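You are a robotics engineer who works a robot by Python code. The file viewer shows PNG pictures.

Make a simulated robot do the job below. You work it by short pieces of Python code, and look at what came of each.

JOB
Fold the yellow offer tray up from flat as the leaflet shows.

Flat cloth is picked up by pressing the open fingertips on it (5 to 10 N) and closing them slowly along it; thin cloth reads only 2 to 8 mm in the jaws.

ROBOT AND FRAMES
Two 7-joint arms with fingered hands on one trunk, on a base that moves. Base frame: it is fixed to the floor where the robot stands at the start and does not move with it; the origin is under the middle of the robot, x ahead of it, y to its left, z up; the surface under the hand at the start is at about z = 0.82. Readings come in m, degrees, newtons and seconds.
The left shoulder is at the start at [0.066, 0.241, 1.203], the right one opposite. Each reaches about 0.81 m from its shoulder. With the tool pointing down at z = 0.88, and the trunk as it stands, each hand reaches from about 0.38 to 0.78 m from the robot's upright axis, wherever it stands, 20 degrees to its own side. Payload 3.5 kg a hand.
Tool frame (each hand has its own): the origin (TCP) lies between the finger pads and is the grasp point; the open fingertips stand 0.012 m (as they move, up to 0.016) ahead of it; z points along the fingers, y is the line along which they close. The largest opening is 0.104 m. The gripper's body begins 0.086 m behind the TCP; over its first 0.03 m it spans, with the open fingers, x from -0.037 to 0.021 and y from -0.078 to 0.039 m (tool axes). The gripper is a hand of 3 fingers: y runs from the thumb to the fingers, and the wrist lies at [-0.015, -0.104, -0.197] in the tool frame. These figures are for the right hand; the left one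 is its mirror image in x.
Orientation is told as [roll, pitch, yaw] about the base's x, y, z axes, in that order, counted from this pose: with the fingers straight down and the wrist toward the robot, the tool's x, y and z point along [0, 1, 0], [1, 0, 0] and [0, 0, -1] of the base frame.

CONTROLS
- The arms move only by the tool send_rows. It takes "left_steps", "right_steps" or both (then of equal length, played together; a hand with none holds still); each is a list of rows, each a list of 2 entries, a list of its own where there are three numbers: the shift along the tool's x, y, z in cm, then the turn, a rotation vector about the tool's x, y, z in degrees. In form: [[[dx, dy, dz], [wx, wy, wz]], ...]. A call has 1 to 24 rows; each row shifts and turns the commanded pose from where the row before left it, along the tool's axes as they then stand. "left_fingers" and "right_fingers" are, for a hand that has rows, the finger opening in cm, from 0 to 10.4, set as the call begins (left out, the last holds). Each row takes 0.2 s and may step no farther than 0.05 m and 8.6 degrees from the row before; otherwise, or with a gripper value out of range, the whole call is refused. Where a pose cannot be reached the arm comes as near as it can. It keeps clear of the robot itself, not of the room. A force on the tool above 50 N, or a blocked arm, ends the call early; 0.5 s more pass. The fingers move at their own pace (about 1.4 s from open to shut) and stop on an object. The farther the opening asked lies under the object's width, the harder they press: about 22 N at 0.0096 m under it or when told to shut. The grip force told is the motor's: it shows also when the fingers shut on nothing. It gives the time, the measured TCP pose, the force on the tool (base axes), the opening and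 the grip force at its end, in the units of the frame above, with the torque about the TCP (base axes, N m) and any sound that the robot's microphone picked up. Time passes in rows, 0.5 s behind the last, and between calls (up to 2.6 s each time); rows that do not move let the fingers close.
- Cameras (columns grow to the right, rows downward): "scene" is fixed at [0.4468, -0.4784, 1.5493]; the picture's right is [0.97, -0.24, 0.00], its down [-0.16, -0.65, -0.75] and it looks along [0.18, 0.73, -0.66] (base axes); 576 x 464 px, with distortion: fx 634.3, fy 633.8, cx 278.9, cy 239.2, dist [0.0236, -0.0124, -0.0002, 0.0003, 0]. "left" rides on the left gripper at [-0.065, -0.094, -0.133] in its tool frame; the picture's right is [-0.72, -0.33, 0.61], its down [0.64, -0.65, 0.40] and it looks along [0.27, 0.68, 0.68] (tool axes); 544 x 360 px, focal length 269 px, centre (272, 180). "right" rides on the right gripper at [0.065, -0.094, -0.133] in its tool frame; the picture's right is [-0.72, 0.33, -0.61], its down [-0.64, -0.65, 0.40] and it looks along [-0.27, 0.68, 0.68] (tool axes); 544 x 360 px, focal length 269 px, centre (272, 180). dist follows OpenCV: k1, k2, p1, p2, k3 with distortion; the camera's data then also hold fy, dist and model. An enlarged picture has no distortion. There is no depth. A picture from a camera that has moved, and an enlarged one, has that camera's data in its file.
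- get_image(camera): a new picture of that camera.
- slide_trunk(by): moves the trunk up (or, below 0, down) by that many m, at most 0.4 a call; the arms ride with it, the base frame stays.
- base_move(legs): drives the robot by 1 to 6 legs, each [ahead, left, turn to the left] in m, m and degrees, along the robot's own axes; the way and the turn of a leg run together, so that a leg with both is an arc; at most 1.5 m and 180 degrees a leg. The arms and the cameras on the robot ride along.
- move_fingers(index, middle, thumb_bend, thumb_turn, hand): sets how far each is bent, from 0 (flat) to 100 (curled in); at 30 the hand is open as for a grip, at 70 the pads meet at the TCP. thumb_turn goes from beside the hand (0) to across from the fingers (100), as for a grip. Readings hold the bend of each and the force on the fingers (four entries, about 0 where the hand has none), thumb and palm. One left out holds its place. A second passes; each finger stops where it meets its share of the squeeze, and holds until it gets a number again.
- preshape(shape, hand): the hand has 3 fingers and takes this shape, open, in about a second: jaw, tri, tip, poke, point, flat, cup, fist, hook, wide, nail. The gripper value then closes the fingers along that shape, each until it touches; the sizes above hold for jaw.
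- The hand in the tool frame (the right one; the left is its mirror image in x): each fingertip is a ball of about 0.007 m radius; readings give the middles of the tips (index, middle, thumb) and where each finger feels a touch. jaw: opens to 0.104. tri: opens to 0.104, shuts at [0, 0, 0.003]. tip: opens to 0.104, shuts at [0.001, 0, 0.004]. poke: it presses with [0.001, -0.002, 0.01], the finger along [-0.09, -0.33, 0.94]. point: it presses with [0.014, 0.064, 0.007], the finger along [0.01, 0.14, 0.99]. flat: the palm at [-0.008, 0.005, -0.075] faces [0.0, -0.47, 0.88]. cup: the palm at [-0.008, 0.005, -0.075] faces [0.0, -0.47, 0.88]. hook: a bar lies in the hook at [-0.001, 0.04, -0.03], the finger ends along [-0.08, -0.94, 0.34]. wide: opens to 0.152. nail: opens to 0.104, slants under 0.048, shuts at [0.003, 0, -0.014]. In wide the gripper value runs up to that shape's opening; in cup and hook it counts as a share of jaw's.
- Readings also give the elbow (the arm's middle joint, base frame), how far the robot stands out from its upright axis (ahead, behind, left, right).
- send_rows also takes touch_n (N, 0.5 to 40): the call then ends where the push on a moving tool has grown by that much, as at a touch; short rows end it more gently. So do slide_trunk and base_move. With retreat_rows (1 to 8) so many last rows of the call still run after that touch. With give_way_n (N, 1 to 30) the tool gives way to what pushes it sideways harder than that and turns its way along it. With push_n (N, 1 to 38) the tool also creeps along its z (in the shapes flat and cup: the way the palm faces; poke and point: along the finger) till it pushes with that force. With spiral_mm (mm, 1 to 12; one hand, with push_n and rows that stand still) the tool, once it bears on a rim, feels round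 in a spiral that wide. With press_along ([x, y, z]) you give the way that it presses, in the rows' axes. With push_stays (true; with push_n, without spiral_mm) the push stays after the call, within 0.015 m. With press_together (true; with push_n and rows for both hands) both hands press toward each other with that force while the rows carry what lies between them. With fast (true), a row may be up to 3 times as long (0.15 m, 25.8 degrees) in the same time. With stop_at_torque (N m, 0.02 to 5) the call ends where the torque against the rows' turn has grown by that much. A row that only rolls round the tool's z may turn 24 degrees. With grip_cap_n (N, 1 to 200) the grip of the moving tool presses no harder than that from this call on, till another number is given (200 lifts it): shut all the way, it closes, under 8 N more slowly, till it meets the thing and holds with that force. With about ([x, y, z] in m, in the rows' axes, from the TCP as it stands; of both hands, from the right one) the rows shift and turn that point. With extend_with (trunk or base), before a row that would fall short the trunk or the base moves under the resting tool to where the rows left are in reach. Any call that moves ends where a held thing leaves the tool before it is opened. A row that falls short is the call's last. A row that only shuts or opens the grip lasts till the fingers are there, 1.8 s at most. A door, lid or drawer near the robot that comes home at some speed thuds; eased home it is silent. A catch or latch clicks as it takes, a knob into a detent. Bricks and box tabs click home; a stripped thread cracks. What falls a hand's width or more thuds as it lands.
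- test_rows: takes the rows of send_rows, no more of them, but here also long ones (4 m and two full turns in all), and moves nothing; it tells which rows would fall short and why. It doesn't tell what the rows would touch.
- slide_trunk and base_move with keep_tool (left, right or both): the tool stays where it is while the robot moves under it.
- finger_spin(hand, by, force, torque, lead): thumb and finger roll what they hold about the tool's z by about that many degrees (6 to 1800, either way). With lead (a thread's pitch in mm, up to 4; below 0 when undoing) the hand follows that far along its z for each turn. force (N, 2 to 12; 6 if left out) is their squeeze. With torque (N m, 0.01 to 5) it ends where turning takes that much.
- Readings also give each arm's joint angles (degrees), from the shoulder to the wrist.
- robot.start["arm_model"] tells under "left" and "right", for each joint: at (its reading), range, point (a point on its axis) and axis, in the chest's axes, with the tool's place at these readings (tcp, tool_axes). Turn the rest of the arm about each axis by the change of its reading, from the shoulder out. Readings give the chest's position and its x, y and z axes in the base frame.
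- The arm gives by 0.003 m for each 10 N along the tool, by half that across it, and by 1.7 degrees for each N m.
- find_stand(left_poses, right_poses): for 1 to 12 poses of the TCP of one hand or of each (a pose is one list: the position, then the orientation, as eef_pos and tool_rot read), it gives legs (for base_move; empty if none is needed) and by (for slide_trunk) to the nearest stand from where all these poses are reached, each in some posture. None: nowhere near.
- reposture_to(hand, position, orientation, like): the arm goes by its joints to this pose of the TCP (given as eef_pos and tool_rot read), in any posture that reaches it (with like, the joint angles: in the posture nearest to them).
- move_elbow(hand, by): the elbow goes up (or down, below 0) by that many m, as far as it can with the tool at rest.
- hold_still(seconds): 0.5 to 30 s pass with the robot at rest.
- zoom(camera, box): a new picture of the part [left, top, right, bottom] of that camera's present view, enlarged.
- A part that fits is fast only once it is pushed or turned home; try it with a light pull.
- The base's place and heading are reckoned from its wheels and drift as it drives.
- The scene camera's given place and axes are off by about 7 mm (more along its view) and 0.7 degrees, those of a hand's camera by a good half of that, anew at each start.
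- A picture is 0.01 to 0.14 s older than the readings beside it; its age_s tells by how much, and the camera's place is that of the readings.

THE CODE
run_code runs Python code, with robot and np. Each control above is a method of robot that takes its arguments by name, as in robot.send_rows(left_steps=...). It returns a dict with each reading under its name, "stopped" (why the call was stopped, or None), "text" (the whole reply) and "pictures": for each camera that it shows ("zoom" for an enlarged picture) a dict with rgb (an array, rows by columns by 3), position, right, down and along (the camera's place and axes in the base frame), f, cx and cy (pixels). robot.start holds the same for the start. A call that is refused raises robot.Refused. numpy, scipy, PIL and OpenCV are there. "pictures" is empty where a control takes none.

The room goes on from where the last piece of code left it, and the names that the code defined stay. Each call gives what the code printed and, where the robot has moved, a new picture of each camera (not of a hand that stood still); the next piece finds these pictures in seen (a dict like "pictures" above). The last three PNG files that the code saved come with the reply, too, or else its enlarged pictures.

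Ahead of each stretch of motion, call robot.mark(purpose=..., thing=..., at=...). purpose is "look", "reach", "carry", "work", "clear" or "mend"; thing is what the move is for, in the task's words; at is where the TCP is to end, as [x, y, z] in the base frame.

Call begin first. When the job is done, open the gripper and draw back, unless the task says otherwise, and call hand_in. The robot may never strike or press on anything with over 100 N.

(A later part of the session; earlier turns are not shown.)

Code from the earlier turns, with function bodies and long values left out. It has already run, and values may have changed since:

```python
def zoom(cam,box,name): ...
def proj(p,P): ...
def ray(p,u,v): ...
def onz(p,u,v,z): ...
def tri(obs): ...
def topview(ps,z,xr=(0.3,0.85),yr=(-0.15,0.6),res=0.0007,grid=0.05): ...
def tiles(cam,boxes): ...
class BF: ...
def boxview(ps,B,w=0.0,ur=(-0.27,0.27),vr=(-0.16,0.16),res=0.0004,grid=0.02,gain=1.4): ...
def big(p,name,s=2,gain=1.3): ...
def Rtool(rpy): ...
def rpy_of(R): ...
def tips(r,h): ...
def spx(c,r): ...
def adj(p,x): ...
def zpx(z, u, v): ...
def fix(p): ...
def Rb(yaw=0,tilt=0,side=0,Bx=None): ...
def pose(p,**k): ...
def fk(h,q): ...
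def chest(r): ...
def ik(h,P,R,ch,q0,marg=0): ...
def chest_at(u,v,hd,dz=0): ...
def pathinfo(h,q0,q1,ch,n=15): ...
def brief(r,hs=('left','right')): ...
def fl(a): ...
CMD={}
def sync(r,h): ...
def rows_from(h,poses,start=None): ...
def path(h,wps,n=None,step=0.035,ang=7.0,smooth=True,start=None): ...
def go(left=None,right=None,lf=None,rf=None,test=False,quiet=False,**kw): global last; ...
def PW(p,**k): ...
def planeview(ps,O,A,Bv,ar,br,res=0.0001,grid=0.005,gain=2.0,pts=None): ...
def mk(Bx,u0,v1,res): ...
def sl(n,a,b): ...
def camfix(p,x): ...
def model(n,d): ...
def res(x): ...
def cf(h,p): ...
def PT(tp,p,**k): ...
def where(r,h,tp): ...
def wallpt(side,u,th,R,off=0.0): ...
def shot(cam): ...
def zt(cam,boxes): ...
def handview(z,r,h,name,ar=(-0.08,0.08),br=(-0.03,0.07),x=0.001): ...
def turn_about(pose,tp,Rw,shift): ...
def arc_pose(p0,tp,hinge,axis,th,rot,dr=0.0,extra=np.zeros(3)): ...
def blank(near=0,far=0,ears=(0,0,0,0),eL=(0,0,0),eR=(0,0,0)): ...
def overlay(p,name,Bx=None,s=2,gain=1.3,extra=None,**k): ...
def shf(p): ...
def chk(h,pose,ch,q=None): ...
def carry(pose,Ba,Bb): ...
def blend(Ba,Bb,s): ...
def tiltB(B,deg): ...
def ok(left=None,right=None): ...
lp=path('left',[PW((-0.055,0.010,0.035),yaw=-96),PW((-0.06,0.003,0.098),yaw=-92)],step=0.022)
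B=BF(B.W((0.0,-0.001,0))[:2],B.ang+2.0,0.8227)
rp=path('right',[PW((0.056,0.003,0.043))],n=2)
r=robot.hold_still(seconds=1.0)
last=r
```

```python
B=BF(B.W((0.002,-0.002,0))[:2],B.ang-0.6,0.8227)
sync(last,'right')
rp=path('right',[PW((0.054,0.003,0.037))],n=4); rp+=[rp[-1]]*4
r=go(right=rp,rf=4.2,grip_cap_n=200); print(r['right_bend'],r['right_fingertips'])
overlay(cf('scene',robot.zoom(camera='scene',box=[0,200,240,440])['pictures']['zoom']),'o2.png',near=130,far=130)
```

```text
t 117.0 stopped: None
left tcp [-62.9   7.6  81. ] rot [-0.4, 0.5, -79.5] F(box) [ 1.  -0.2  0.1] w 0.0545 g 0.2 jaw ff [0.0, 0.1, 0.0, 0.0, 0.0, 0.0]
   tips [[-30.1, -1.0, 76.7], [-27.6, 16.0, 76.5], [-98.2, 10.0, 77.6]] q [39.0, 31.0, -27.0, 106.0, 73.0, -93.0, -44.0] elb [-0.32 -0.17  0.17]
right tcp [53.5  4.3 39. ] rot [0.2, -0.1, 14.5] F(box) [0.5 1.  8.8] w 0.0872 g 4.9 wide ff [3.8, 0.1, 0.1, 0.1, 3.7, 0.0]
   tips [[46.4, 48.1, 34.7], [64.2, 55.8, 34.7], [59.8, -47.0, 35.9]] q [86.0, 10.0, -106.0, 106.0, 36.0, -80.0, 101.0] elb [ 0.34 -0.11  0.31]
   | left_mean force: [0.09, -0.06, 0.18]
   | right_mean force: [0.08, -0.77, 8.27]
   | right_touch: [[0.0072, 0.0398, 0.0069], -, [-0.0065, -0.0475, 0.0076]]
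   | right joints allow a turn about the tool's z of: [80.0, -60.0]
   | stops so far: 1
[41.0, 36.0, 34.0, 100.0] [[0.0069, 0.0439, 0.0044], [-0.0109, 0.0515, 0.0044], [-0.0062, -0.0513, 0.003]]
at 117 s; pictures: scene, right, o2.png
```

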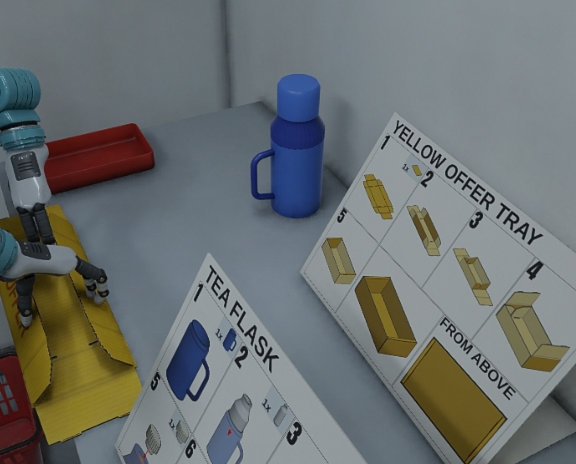

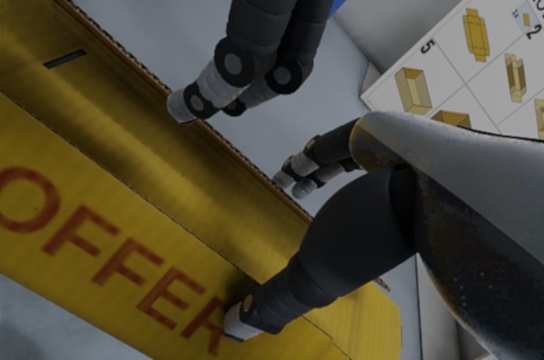

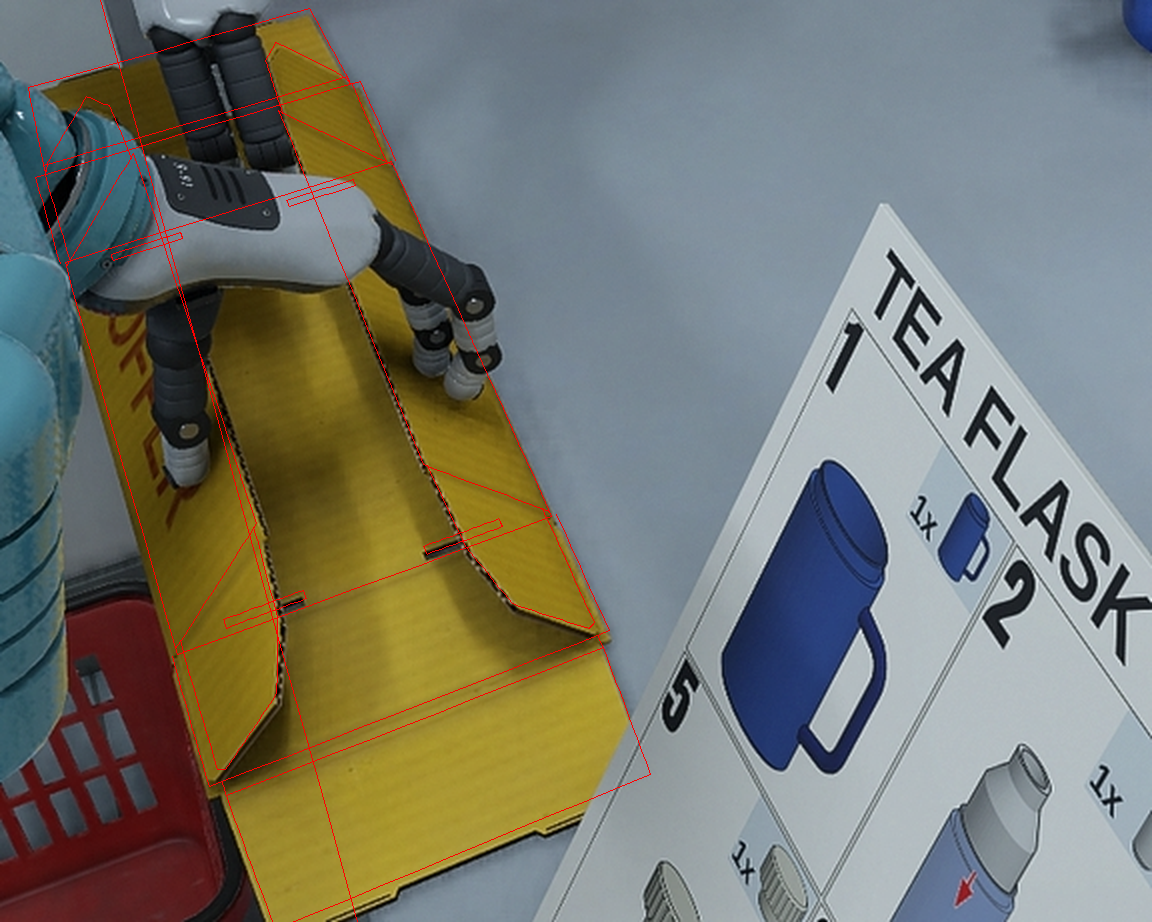

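```python
p0=CMD['right']
rp=[(p0[0]-B.w*d,p0[1]) for d in (0.004,0.008,0.012,0.015,0.017,0.017,0.017)]
r=go(right=rp,touch_n=16); print(r['right_bend'],r['right_fingertips'])
overlay(cf('scene',robot.zoom(camera='scene',box=[0,200,240,440])['pictures']['zoom']),'o2.png',near=157,far=157)
```

```text
t 118.7 stopped: None
left tcp [-63.7   7.8  80.7] rot [-0.3, 0.6, -79.5] F(box) [ 0.3 -0.2 -0.3] w 0.0545 g 0.0 jaw ff [0.0, 0.0, 0.0, 0.0, 0.0, 0.1]
   tips [[-31.0, -0.7, 76.3], [-28.5, 16.2, 76.2], [-99.1, 10.2, 77.4]] q [39.0, 31.0, -27.0, 106.0, 73.0, -93.0, -44.0] elb [-0.32 -0.17  0.17]
right tcp [52.3  5.1 28.7] rot [0.1, 0.2, 14.7] F(box) [ 1.8  0.1 21.4] w 0.0871 g 4.9 wide ff [8.3, 0.1, 0.1, 0.0, 11.1, 0.1]
   tips [[45.6, 51.2, 24.8], [62.9, 56.6, 24.1], [57.8, -50.9, 27.3]] q [84.0, 9.0, -107.0, 104.0, 35.0, -80.0, 101.0] elb [ 0.34 -0.11  0.31]
   | left_mean force: [-0.1, 0.06, 0.29]
   | right_mean force: [0.16, -1.36, 22.72]
   | right_touch: [[0.0067, 0.0428, 0.0069], -, [-0.0051, -0.0532, 0.006]]
   | right joints allow a turn about the tool's z of: [60.0, -60.0]
   | stops so far: 1
[40.0, 36.0, 34.0, 100.0] [[0.0064, 0.0462, 0.0037], [-0.0109, 0.0515, 0.0044], [-0.0051, -0.056, 0.0016]]
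at 119 s; pictures: scene, right, o2.png
```

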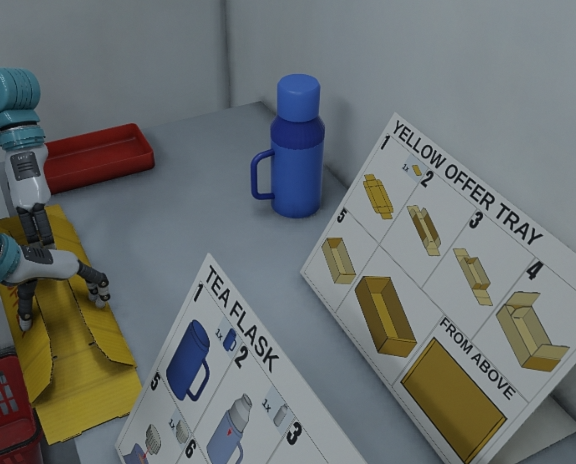

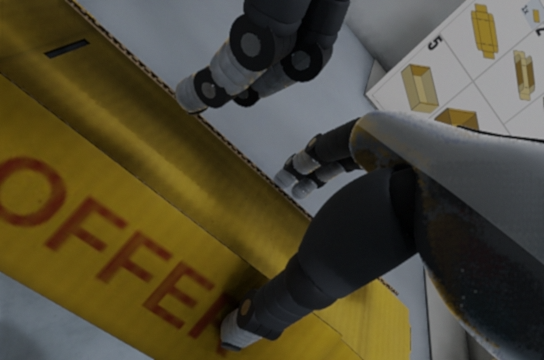

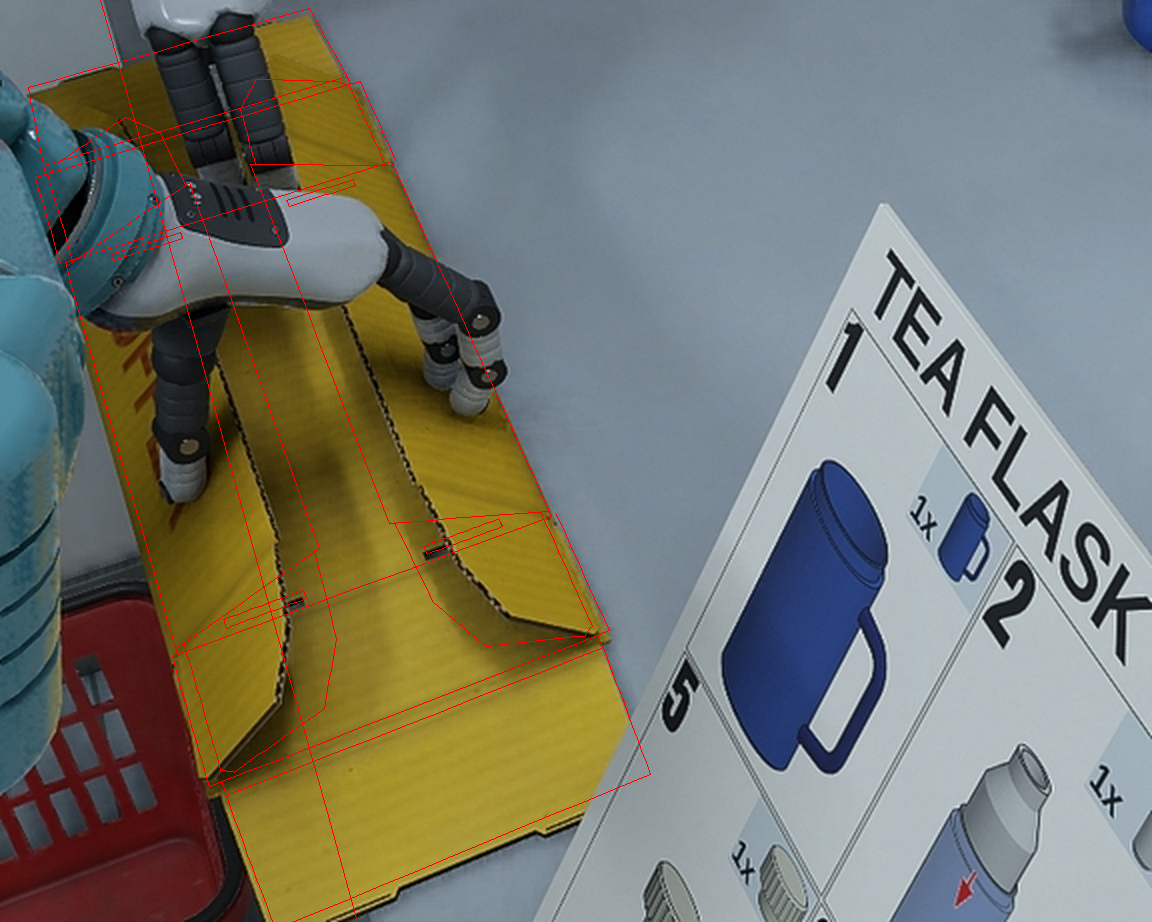

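```python
pl=shot('left'); pr=shot('right'); ps=cf('scene',robot.zoom(camera='scene',box=[10,290,170,440])['pictures']['zoom'])
overlay(pl,'o1.png',near=137,far=137); overlay(pr,'o2.png',near=137,far=137); overlay(ps,'o3.png',near=137,far=137)
```

```text
at 119 s; pictures: o1.png, o2.png, o3.png
```

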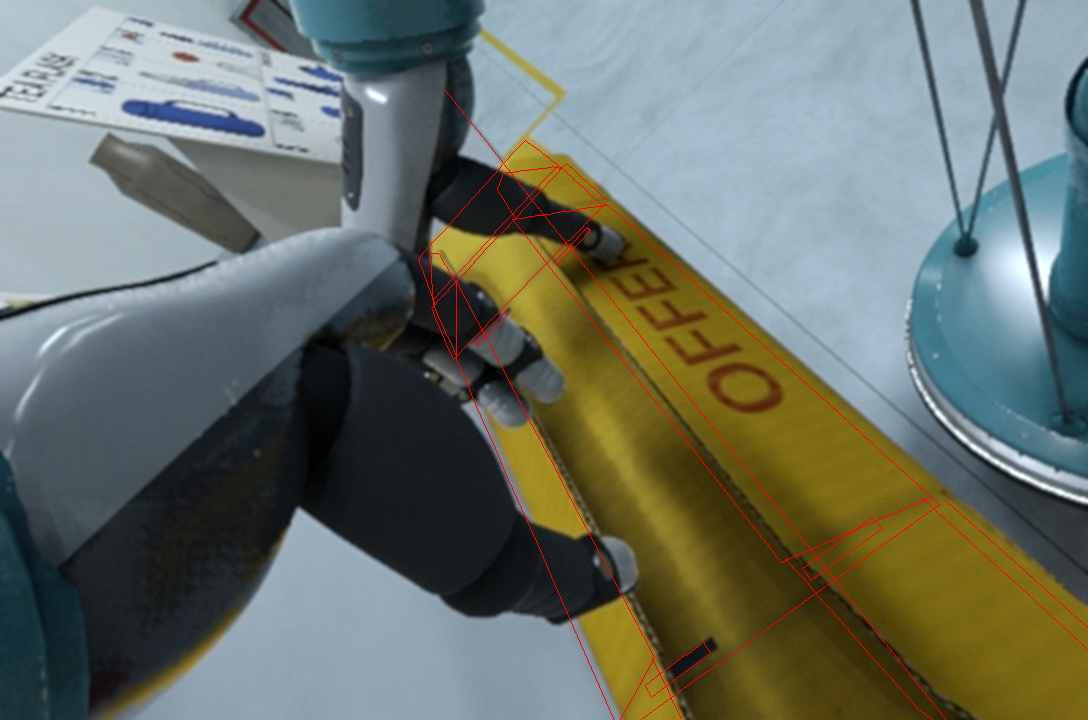

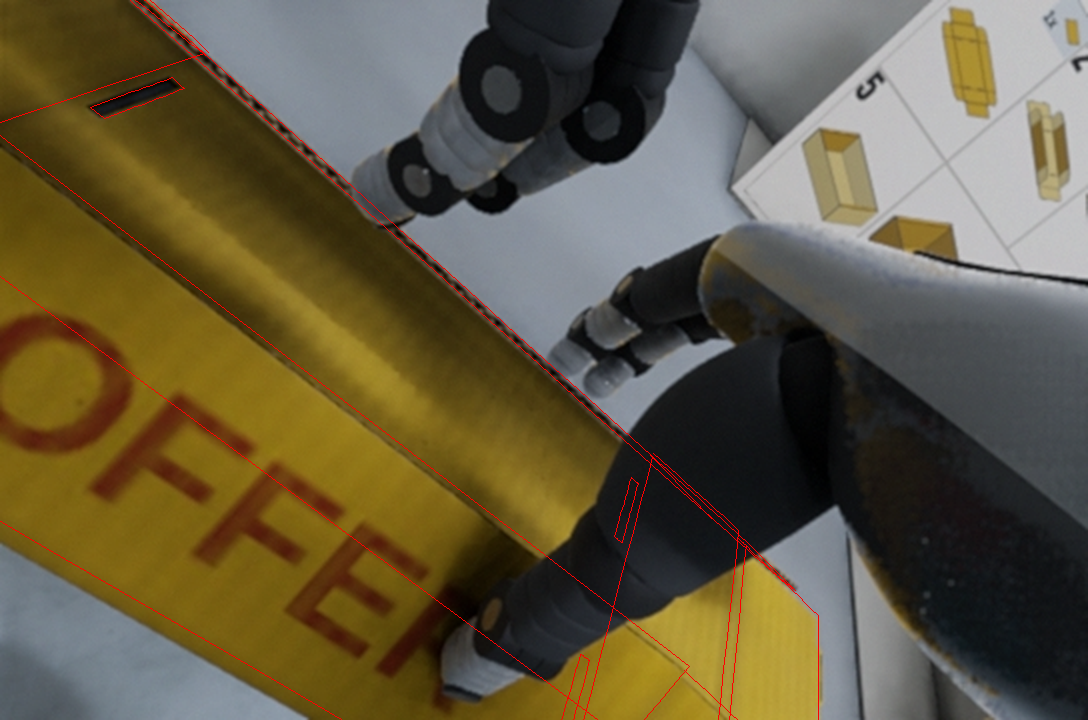

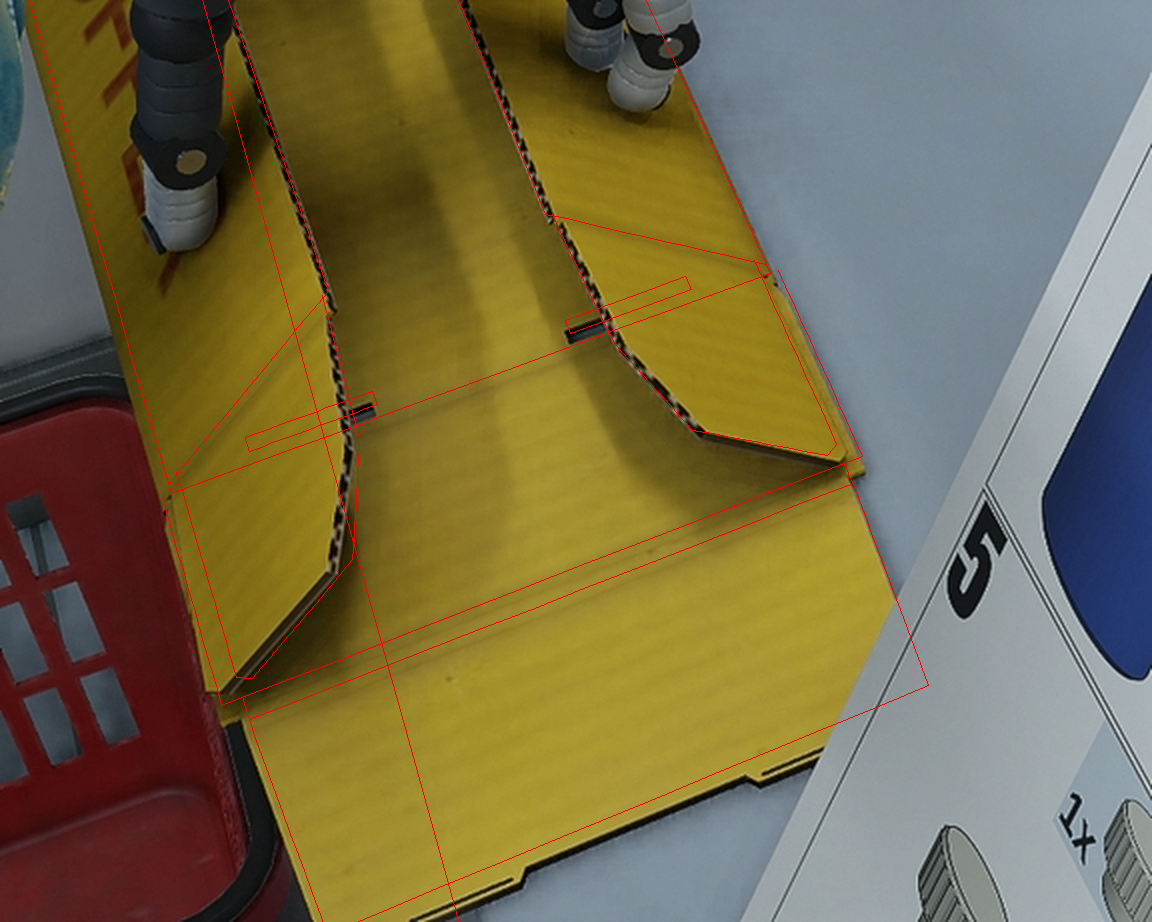

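```python
p0=CMD['right']; print(B.B(p0[0]))
rp=[(p0[0]+B.w*d,p0[1]) for d in (0.006,0.012,0.017,0.021,0.023,0.023,0.023,0.023)]
r=go(right=rp,rf=3.8); print(r['right_bend'],r['right_fingertips'])
ps=cf('scene',robot.zoom(camera='scene',box=[10,290,170,440])['pictures']['zoom']); overlay(ps,'o3.png',near=137,far=137)
```

```text
[0.054 0.003 0.02 ]
t 120.3 stopped: None
left tcp [-62.5   8.5  80.5] rot [-0.4, 0.5, -79.5] F(box) [-0.  -0.2 -0.5] w 0.0545 g 0.1 jaw ff [0.0, 0.1, 0.1, 0.0, 0.1, 0.0]
   tips [[-29.7, -0.0, 76.2], [-27.3, 16.9, 76.0], [-97.9, 11.0, 77.1]] q [39.0, 31.0, -27.0, 106.0, 73.0, -93.0, -44.0] elb [-0.32 -0.17  0.17]
right tcp [55.1  3.9 41.7] rot [-0.2, 0.5, 14.2] F(box) [-0.3  0.5  1.5] w 0.0845 g 5.1 wide ff [3.0, 0.0, 0.1, 0.1, 3.3, 0.1]
   tips [[49.1, 47.8, 37.3], [66.7, 52.9, 36.9], [57.5, -49.8, 39.4]] q [86.0, 10.0, -106.0, 106.0, 37.0, -81.0, 101.0] elb [ 0.34 -0.11  0.31]
   | left_mean force: [-0.09, -0.15, -0.02]
   | right_mean force: [-0.17, 0.29, 0.94]
   | right_touch: [[0.0056, 0.0403, 0.0063], -, [-0.0031, -0.0486, 0.0071]]
   | right joints allow a turn about the tool's z of: [80.0, -60.0]
   | stops so far: 1
[42.0, 38.0, 35.0, 100.0] [[0.0061, 0.0439, 0.004], [-0.0114, 0.049, 0.0044], [-0.0025, -0.0537, 0.0028]]
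at 120 s; pictures: scene, right, o3.png
```

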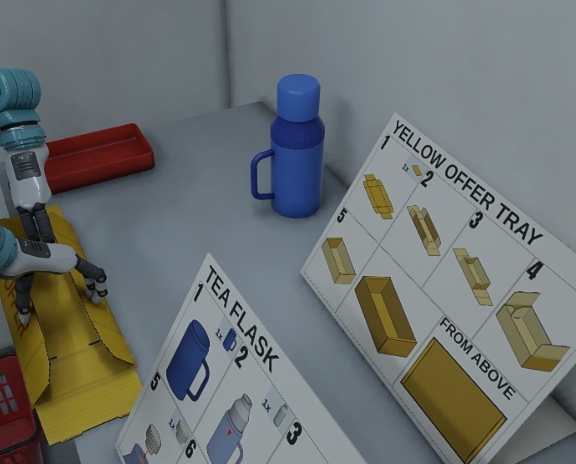

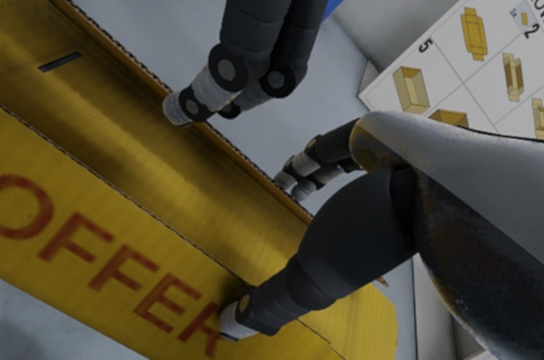

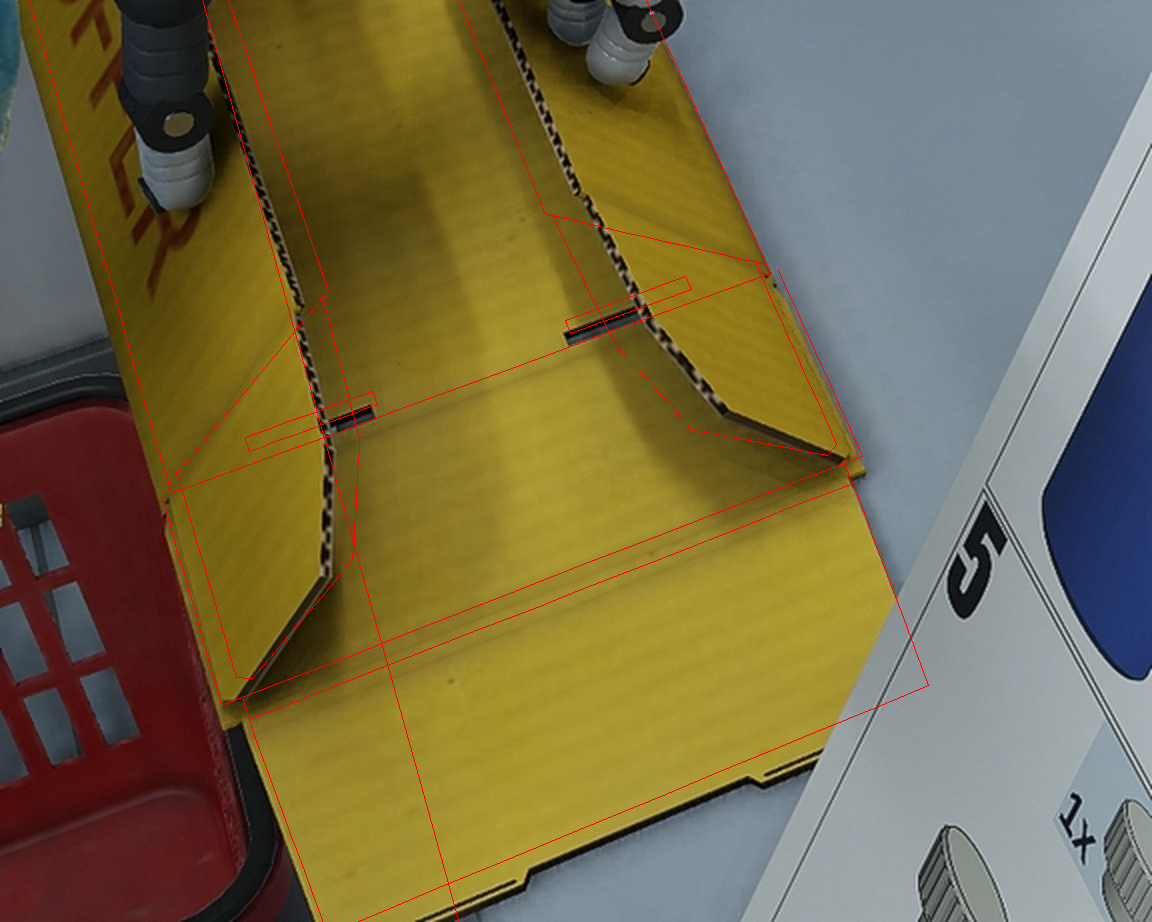

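```python
import inspect
p=cf('scene',robot.zoom(camera='scene',box=[0,170,300,440])['pictures']['zoom'])
overlay(p,'s.png',near=128,far=128)
pl=shot('left'); pr=shot('right')
overlay(pl,'l.png',near=128,far=128); overlay(pr,'r.png',near=128,far=128)
```

```text
at 120 s; pictures: s.png, l.png, r.png
```

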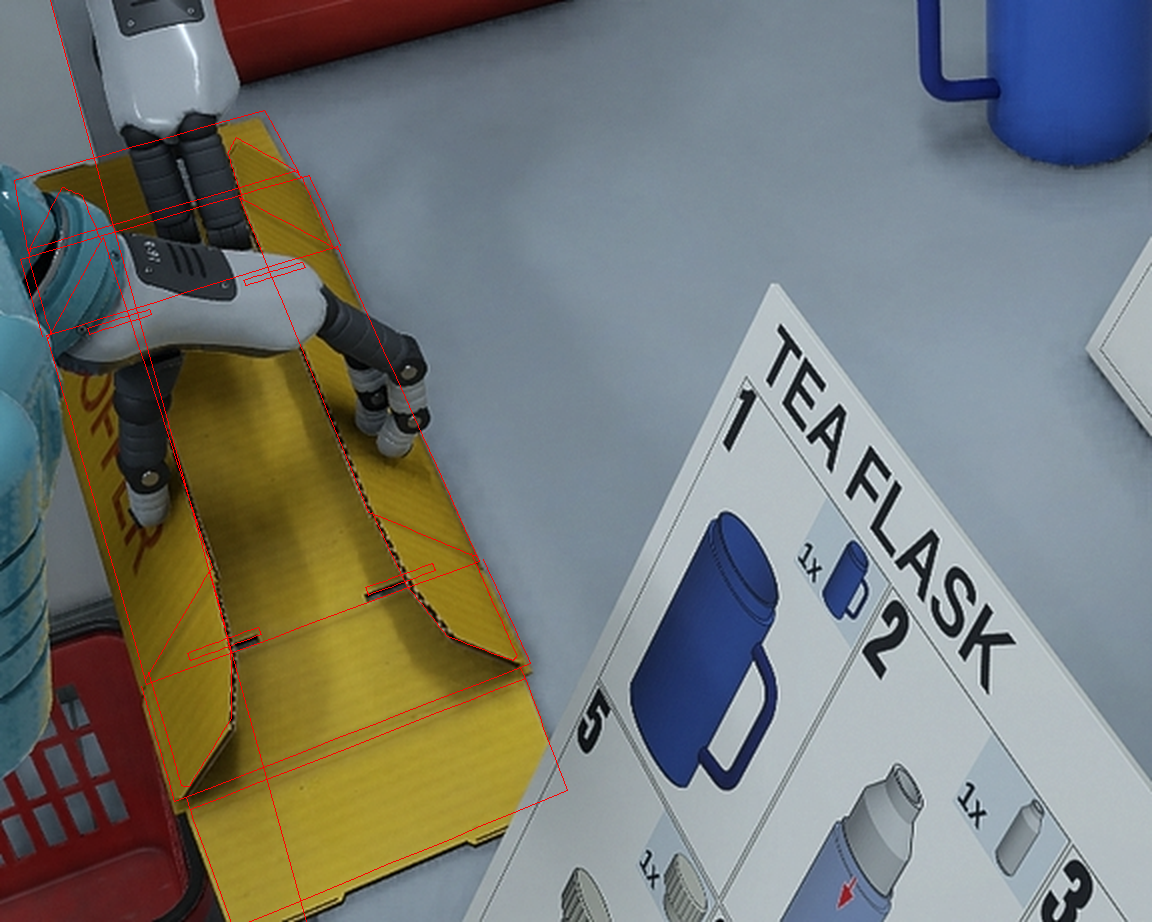

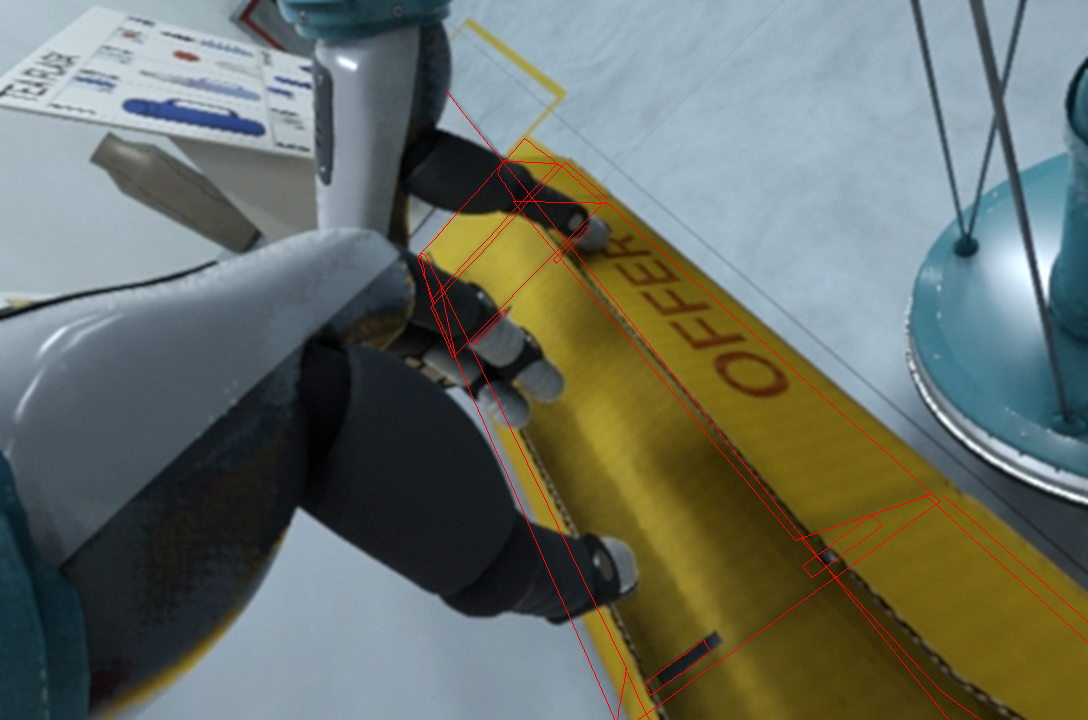

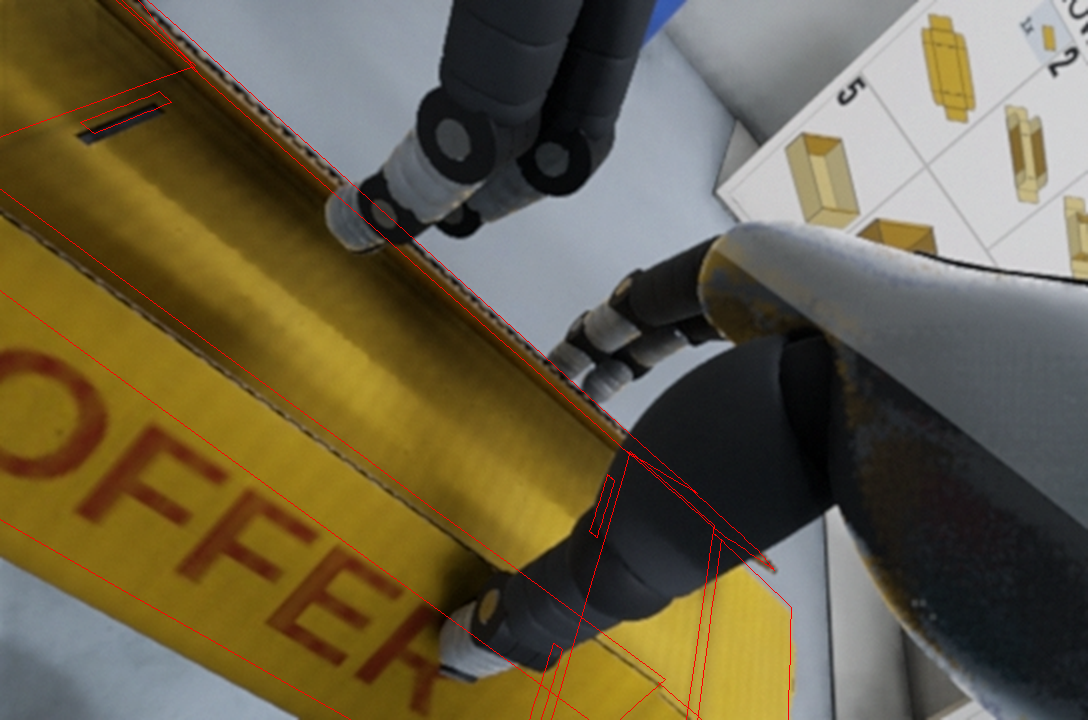

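```python
tgt=PW((-0.056,-0.002,0.0145),yaw=-90)
pl=path('left',[PW((-0.058,-0.001,0.060),yaw=-90.5),tgt],step=0.016)
print(len(pl))
if ok(left=pl):
    robot.mark(purpose='reach',thing='yellow offer tray floor (hold it down)',at=[float(x) for x in tgt[0]])
    r=go(left=pl,lf=4.8,quiet=True)
    brief(r)
    if not r['stopped'] and abs(r['left_contact_force'][2])<8:
        r=go(left=[CMD['left']]*4,push_n=25,push_stays=True)
```

```text
5
t 121.8 stopped: None
left tcp [-55.7  -0.5  14.5] rot [0.0, -0.1, -75.6] F(box) [ 0.   0.  -0.3] w 0.0476 g 0.0 jaw ff [0.1, 0.1, 0.0, 0.0, 0.0, 0.0]
   tips [[-24.7, -5.6, 10.7], [-24.9, 10.4, 10.4], [-87.7, -0.4, 11.5]] q [30.0, 30.0, -28.0, 104.0, 67.0, -83.0, -47.0] elb [-0.32 -0.21  0.14]
right tcp [55.1  3.9 41.7] rot [-0.2, 0.5, 14.2] F(box) [-1.4  0.3  2.1] w 0.0844 g 5.1 wide ff [3.2, 0.0, 0.0, 0.1, 3.3, 0.0]
   tips [[49.1, 47.8, 37.3], [66.7, 52.9, 36.9], [57.5, -49.8, 39.4]] q [86.0, 10.0, -106.0, 106.0, 37.0, -81.0, 101.0] elb [ 0.34 -0.11  0.31]
   | right_touch: [[0.0055, 0.0396, 0.007], -, [-0.0028, -0.0484, 0.0072]]
   | left joints allow a turn about the tool's z of: [160.0, -90.0]
   | stops so far: 1
t 123.1 stopped: None
left tcp [-53.6  -2.3  12.1] rot [0.2, -0.3, -75.8] F(box) [-2.4 -2.3 26.8] w 0.0486 g 0.1 jaw ff [9.3, 0.0, 0.0, 0.0, 17.4, 0.1]
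   tips [[-23.8, -8.6, 8.2], [-22.8, 8.4, 8.1], [-87.8, -1.0, 9.0]] q [30.0, 30.0, -29.0, 104.0, 66.0, -83.0, -48.0] elb [-0.32 -0.21  0.14]
right tcp [54.4  2.3 42.3] rot [-0.1, 0.3, 14.0] F(box) [-0.4  0.1  2.2] w 0.085 g 4.5 wide ff [3.6, 0.1, 0.0, 0.0, 2.9, 0.0]
   tips [[47.9, 47.2, 38.6], [66.2, 50.7, 37.5], [57.3, -50.2, 39.2]] q [86.0, 10.0, -106.0, 106.0, 37.0, -81.0, 101.0] elb [ 0.34 -0.11  0.32]
   | left_mean force: [-1.89, 0.85, 18.56]
   | left_touch: [[-0.0102, 0.0313, 0.0128], -, [-0.0035, -0.0374, 0.0124]]
   | right_mean force: [0.69, 0.37, 2.23]
   | right_touch: [[0.0071, 0.0402, 0.0072], -, [-0.0035, -0.0471, 0.0072]]
   | left joints allow a turn about the tool's z of: [140.0, -90.0]
   | stops so far: 1
at 123 s; pictures: scene, left
```

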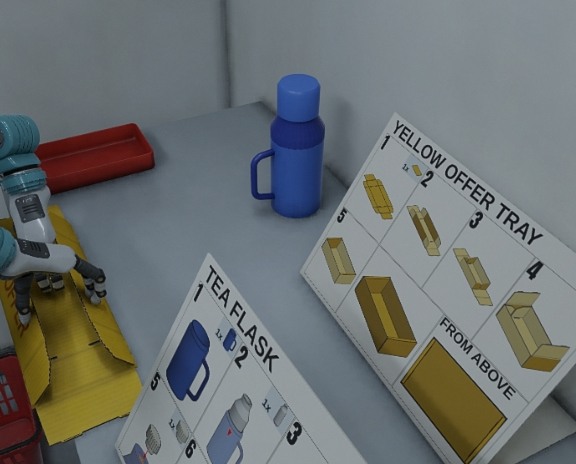

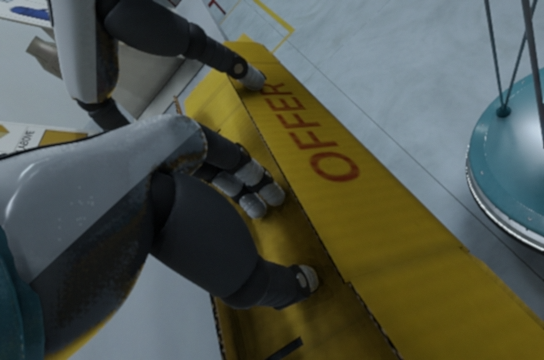

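```python
pr=[PW((u,v,w)) for u,v,w in [(0.055,0.002,0.0415),(0.058,0.001,0.039),(0.064,0.0,0.036),(0.074,0.0,0.034),(0.089,0.0,0.033),(0.107,0.0,0.032),(0.125,0.0,0.032),(0.141,0.0,0.032),(0.152,0,0.032),(0.157,0,0.032)]]
pr2=[PW((u,0,w)) for u,w in [(0.156,0.035),(0.153,0.038),(0.147,0.040),(0.138,0.041),(0.128,0.041),(0.118,0.041),(0.108,0.041),(0.098,0.041),(0.090,0.041)]]
if ok(right=pr+pr2):
    robot.mark(purpose='reach',thing='right ears of the yellow offer tray',at=[float(x) for x in pr[-1][0]])
    r=go(right=pr,rf=15.2)
    p=cf('scene',robot.zoom(camera='scene',box=[0,200,240,440])['pictures']['zoom'])
    overlay(p,'s.png',near=80,far=80)
```

```text
t 125.6 stopped: None
left tcp [-55.3  -1.1  11.3] rot [0.5, -0.1, -75.4] F(box) [-3.9 -0.4 23.9] w 0.0487 g 0.0 jaw ff [8.8, 0.7, 0.1, 0.0, 14.6, 0.0]
   tips [[-23.6, -7.0, 7.3], [-25.0, 11.4, 7.3], [-87.5, -1.8, 8.5]] q [30.0, 30.0, -29.0, 104.0, 66.0, -83.0, -48.0] elb [-0.32 -0.21  0.15]
right tcp [157.   -0.2  30.9] rot [-0.1, 0.1, 14.3] F(box) [-0.6 -0.3  1. ] w 0.1521 g 0.0 wide ff [1.4, 0.1, 0.0, 0.0, 1.2, 0.0]
   tips [[150.8, 81.8, 45.6], [167.6, 83.4, 44.6], [154.8, -84.9, 47.8]] q [88.0, 28.0, -111.0, 117.0, 32.0, -74.0, 99.0] elb [ 0.43 -0.14  0.33]
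   | left_touch: [[-0.0105, 0.0343, 0.0123], [0.0068, 0.0293, 0.0118], [-0.004, -0.0368, 0.012]]
   | right_touch: [[0.0082, 0.0714, -0.0263], -, [0.0021, -0.058, -0.0229]]
   | right joints allow a turn about the tool's z of: [100.0, -60.0]
   | stops so far: 1
at 126 s; pictures: scene, right, s.png
```

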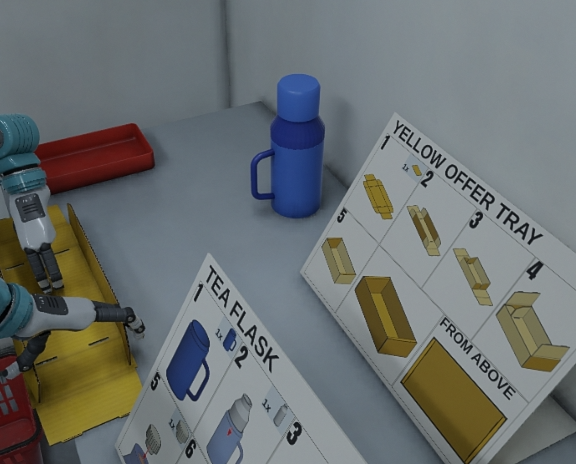

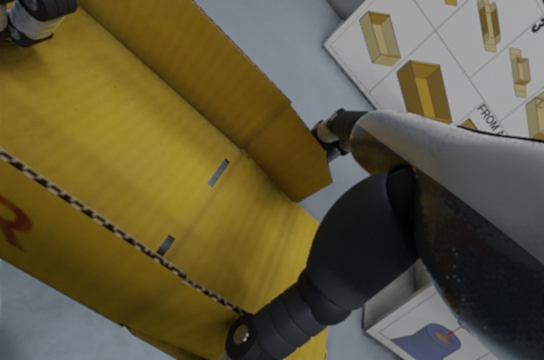

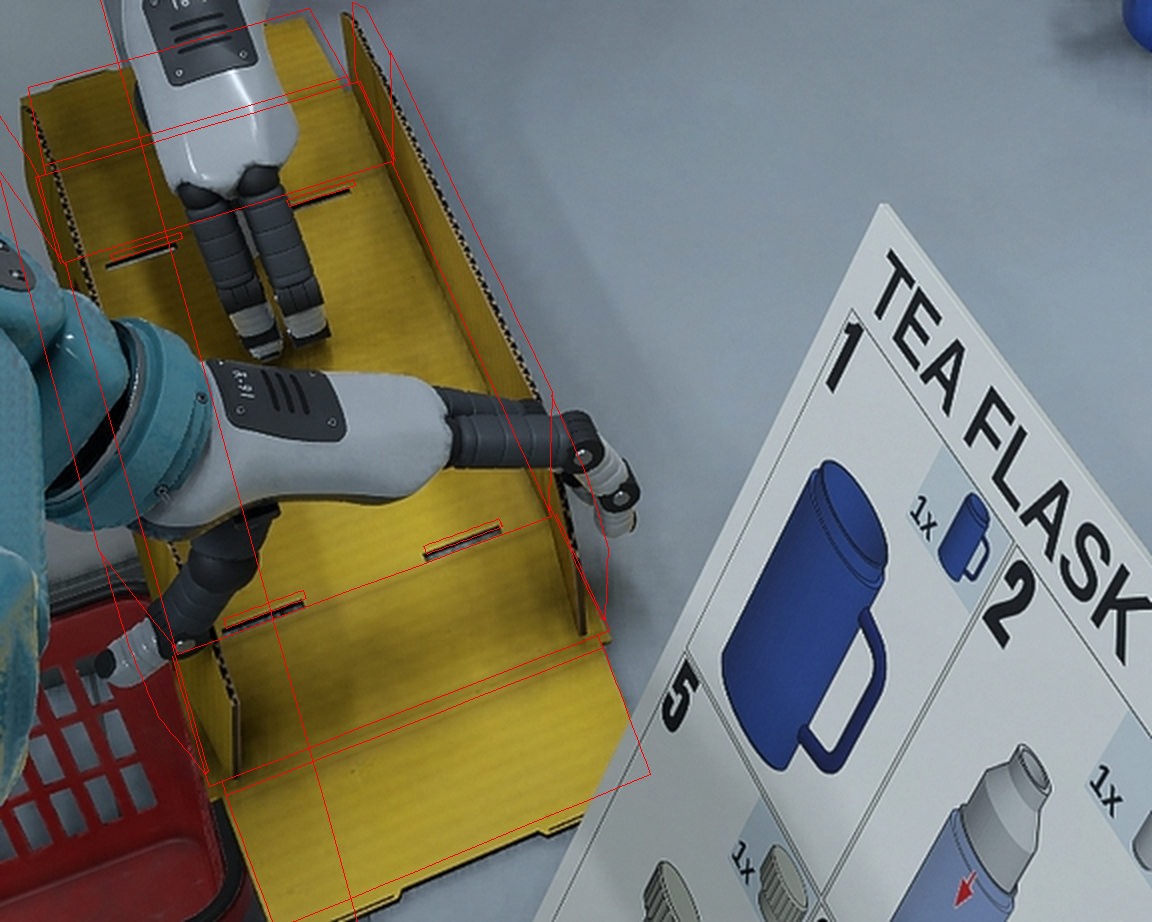

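```python
pr=[PW((u,0,w)) for u,w in [(0.157,0.035),(0.157,0.039),(0.156,0.042),(0.154,0.044),(0.151,0.045),(0.147,0.045)]]
robot.mark(purpose='work',thing='fold the right ears in',at=[float(x) for x in B.W((0.092,0,0.041))])
r=go(right=pr,rf=7.0)
p=cf('scene',robot.zoom(camera='scene',box=[0,200,240,440])['pictures']['zoom'])
overlay(p,'s.png',near=80,far=80,ears=(0,55,0,55))
```

```text
t 127.3 stopped: None
left tcp [-54.   -1.2  11.8] rot [0.5, -0.1, -75.3] F(box) [-3.4 -1.5 24.8] w 0.0479 g 0.1 jaw ff [8.3, 0.3, 0.0, 0.1, 15.9, 0.0]
   tips [[-23.3, -6.8, 7.9], [-22.8, 9.5, 8.6], [-86.2, -2.0, 9.0]] q [30.0, 30.0, -29.0, 104.0, 66.0, -83.0, -47.0] elb [-0.32 -0.21  0.15]
right tcp [148.3  -1.2  44.1] rot [-0.1, 0.1, 14.0] F(box) [ 3.4 -2.4  2.4] w 0.1178 g 21.9 wide ff [1.7, 0.2, 0.1, 0.1, 4.6, 0.0]
   tips [[144.0, 60.7, 47.0], [159.8, 53.7, 43.6], [150.4, -65.2, 45.5]] q [89.0, 27.0, -110.0, 118.0, 34.0, -76.0, 99.0] elb [ 0.43 -0.14  0.33]
   | left_touch: [[-0.01, 0.0332, 0.0118], [0.0071, 0.0298, 0.0124], [-0.0044, -0.0361, 0.0119]]
   | right_touch: [[0.0087, 0.0568, -0.0043], -, [-0.0003, -0.0576, -0.0033]]
   | right joints allow a turn about the tool's z of: [100.0, -60.0]
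   | stops so far: 1
at 128 s; pictures: scene, right, left, s.png
```

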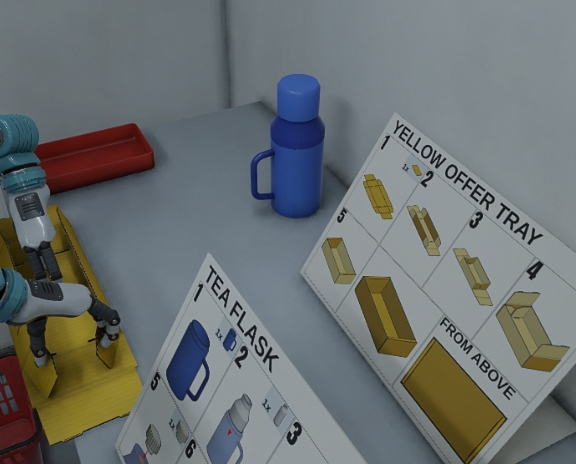

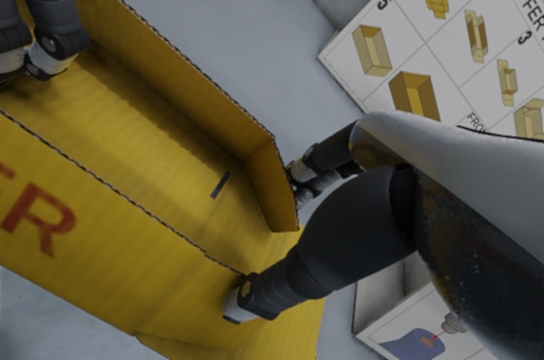

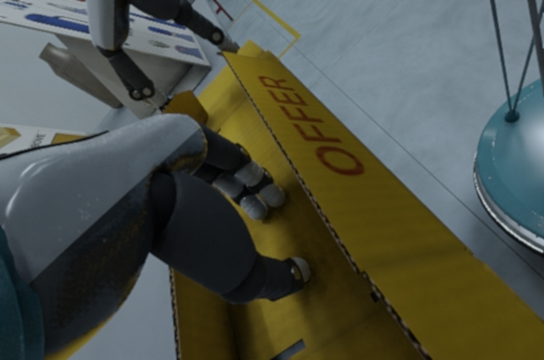

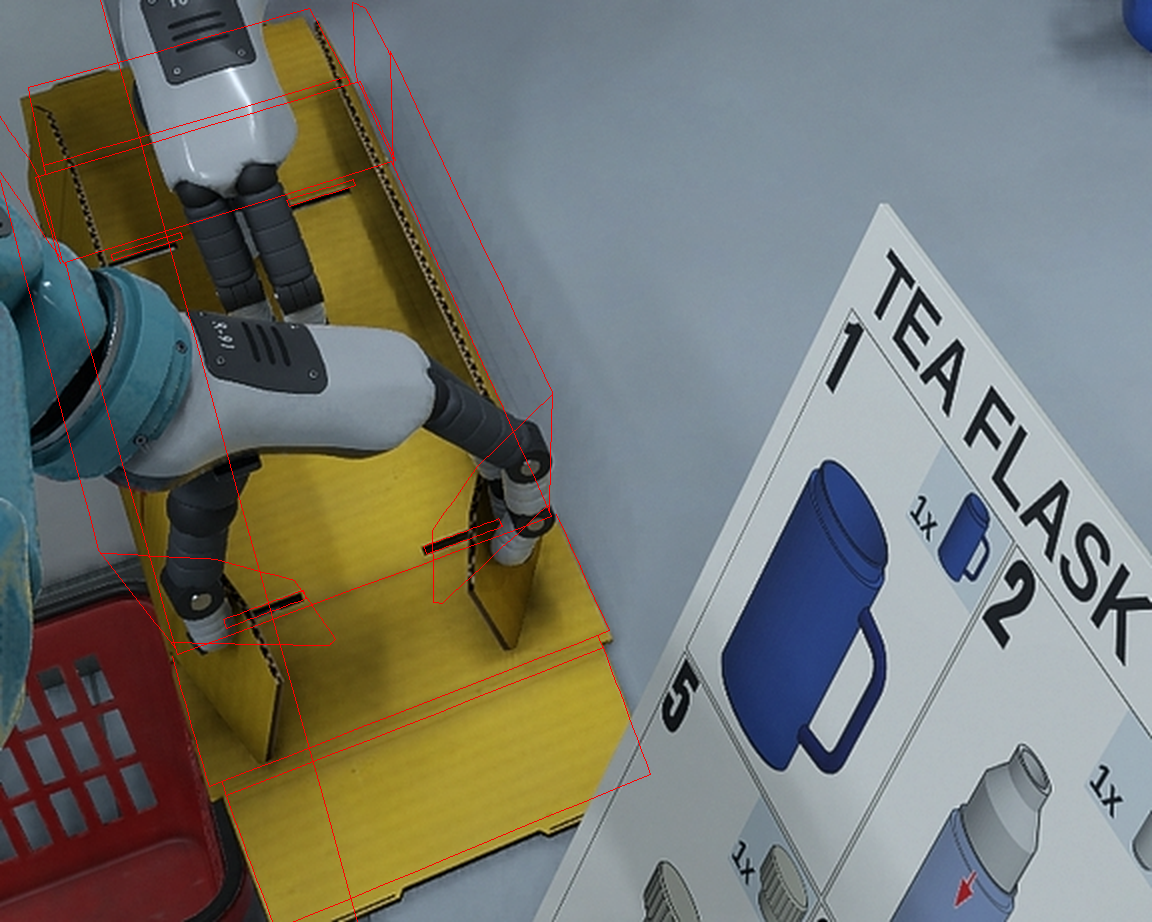

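```python
pr_=shot('right'); pl_=shot('left')
B2=BF(B.W((0.004,-0.002,0))[:2],B.ang,0.8227) if False else None
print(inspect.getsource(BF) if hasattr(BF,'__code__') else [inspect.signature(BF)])
overlay(pr_,'r.png',near=100,far=100,ears=(0,18,0,28),gain=1.8)
overlay(pl_,'l.png',near=100,far=100,ears=(0,18,0,28),gain=1.8)
overlay(p,'s.png',near=100,far=100,ears=(0,18,0,28))
r=robot.send_rows if False else None
```

```text
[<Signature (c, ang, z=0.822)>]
at 128 s; pictures: r.png, l.png, s.png
```

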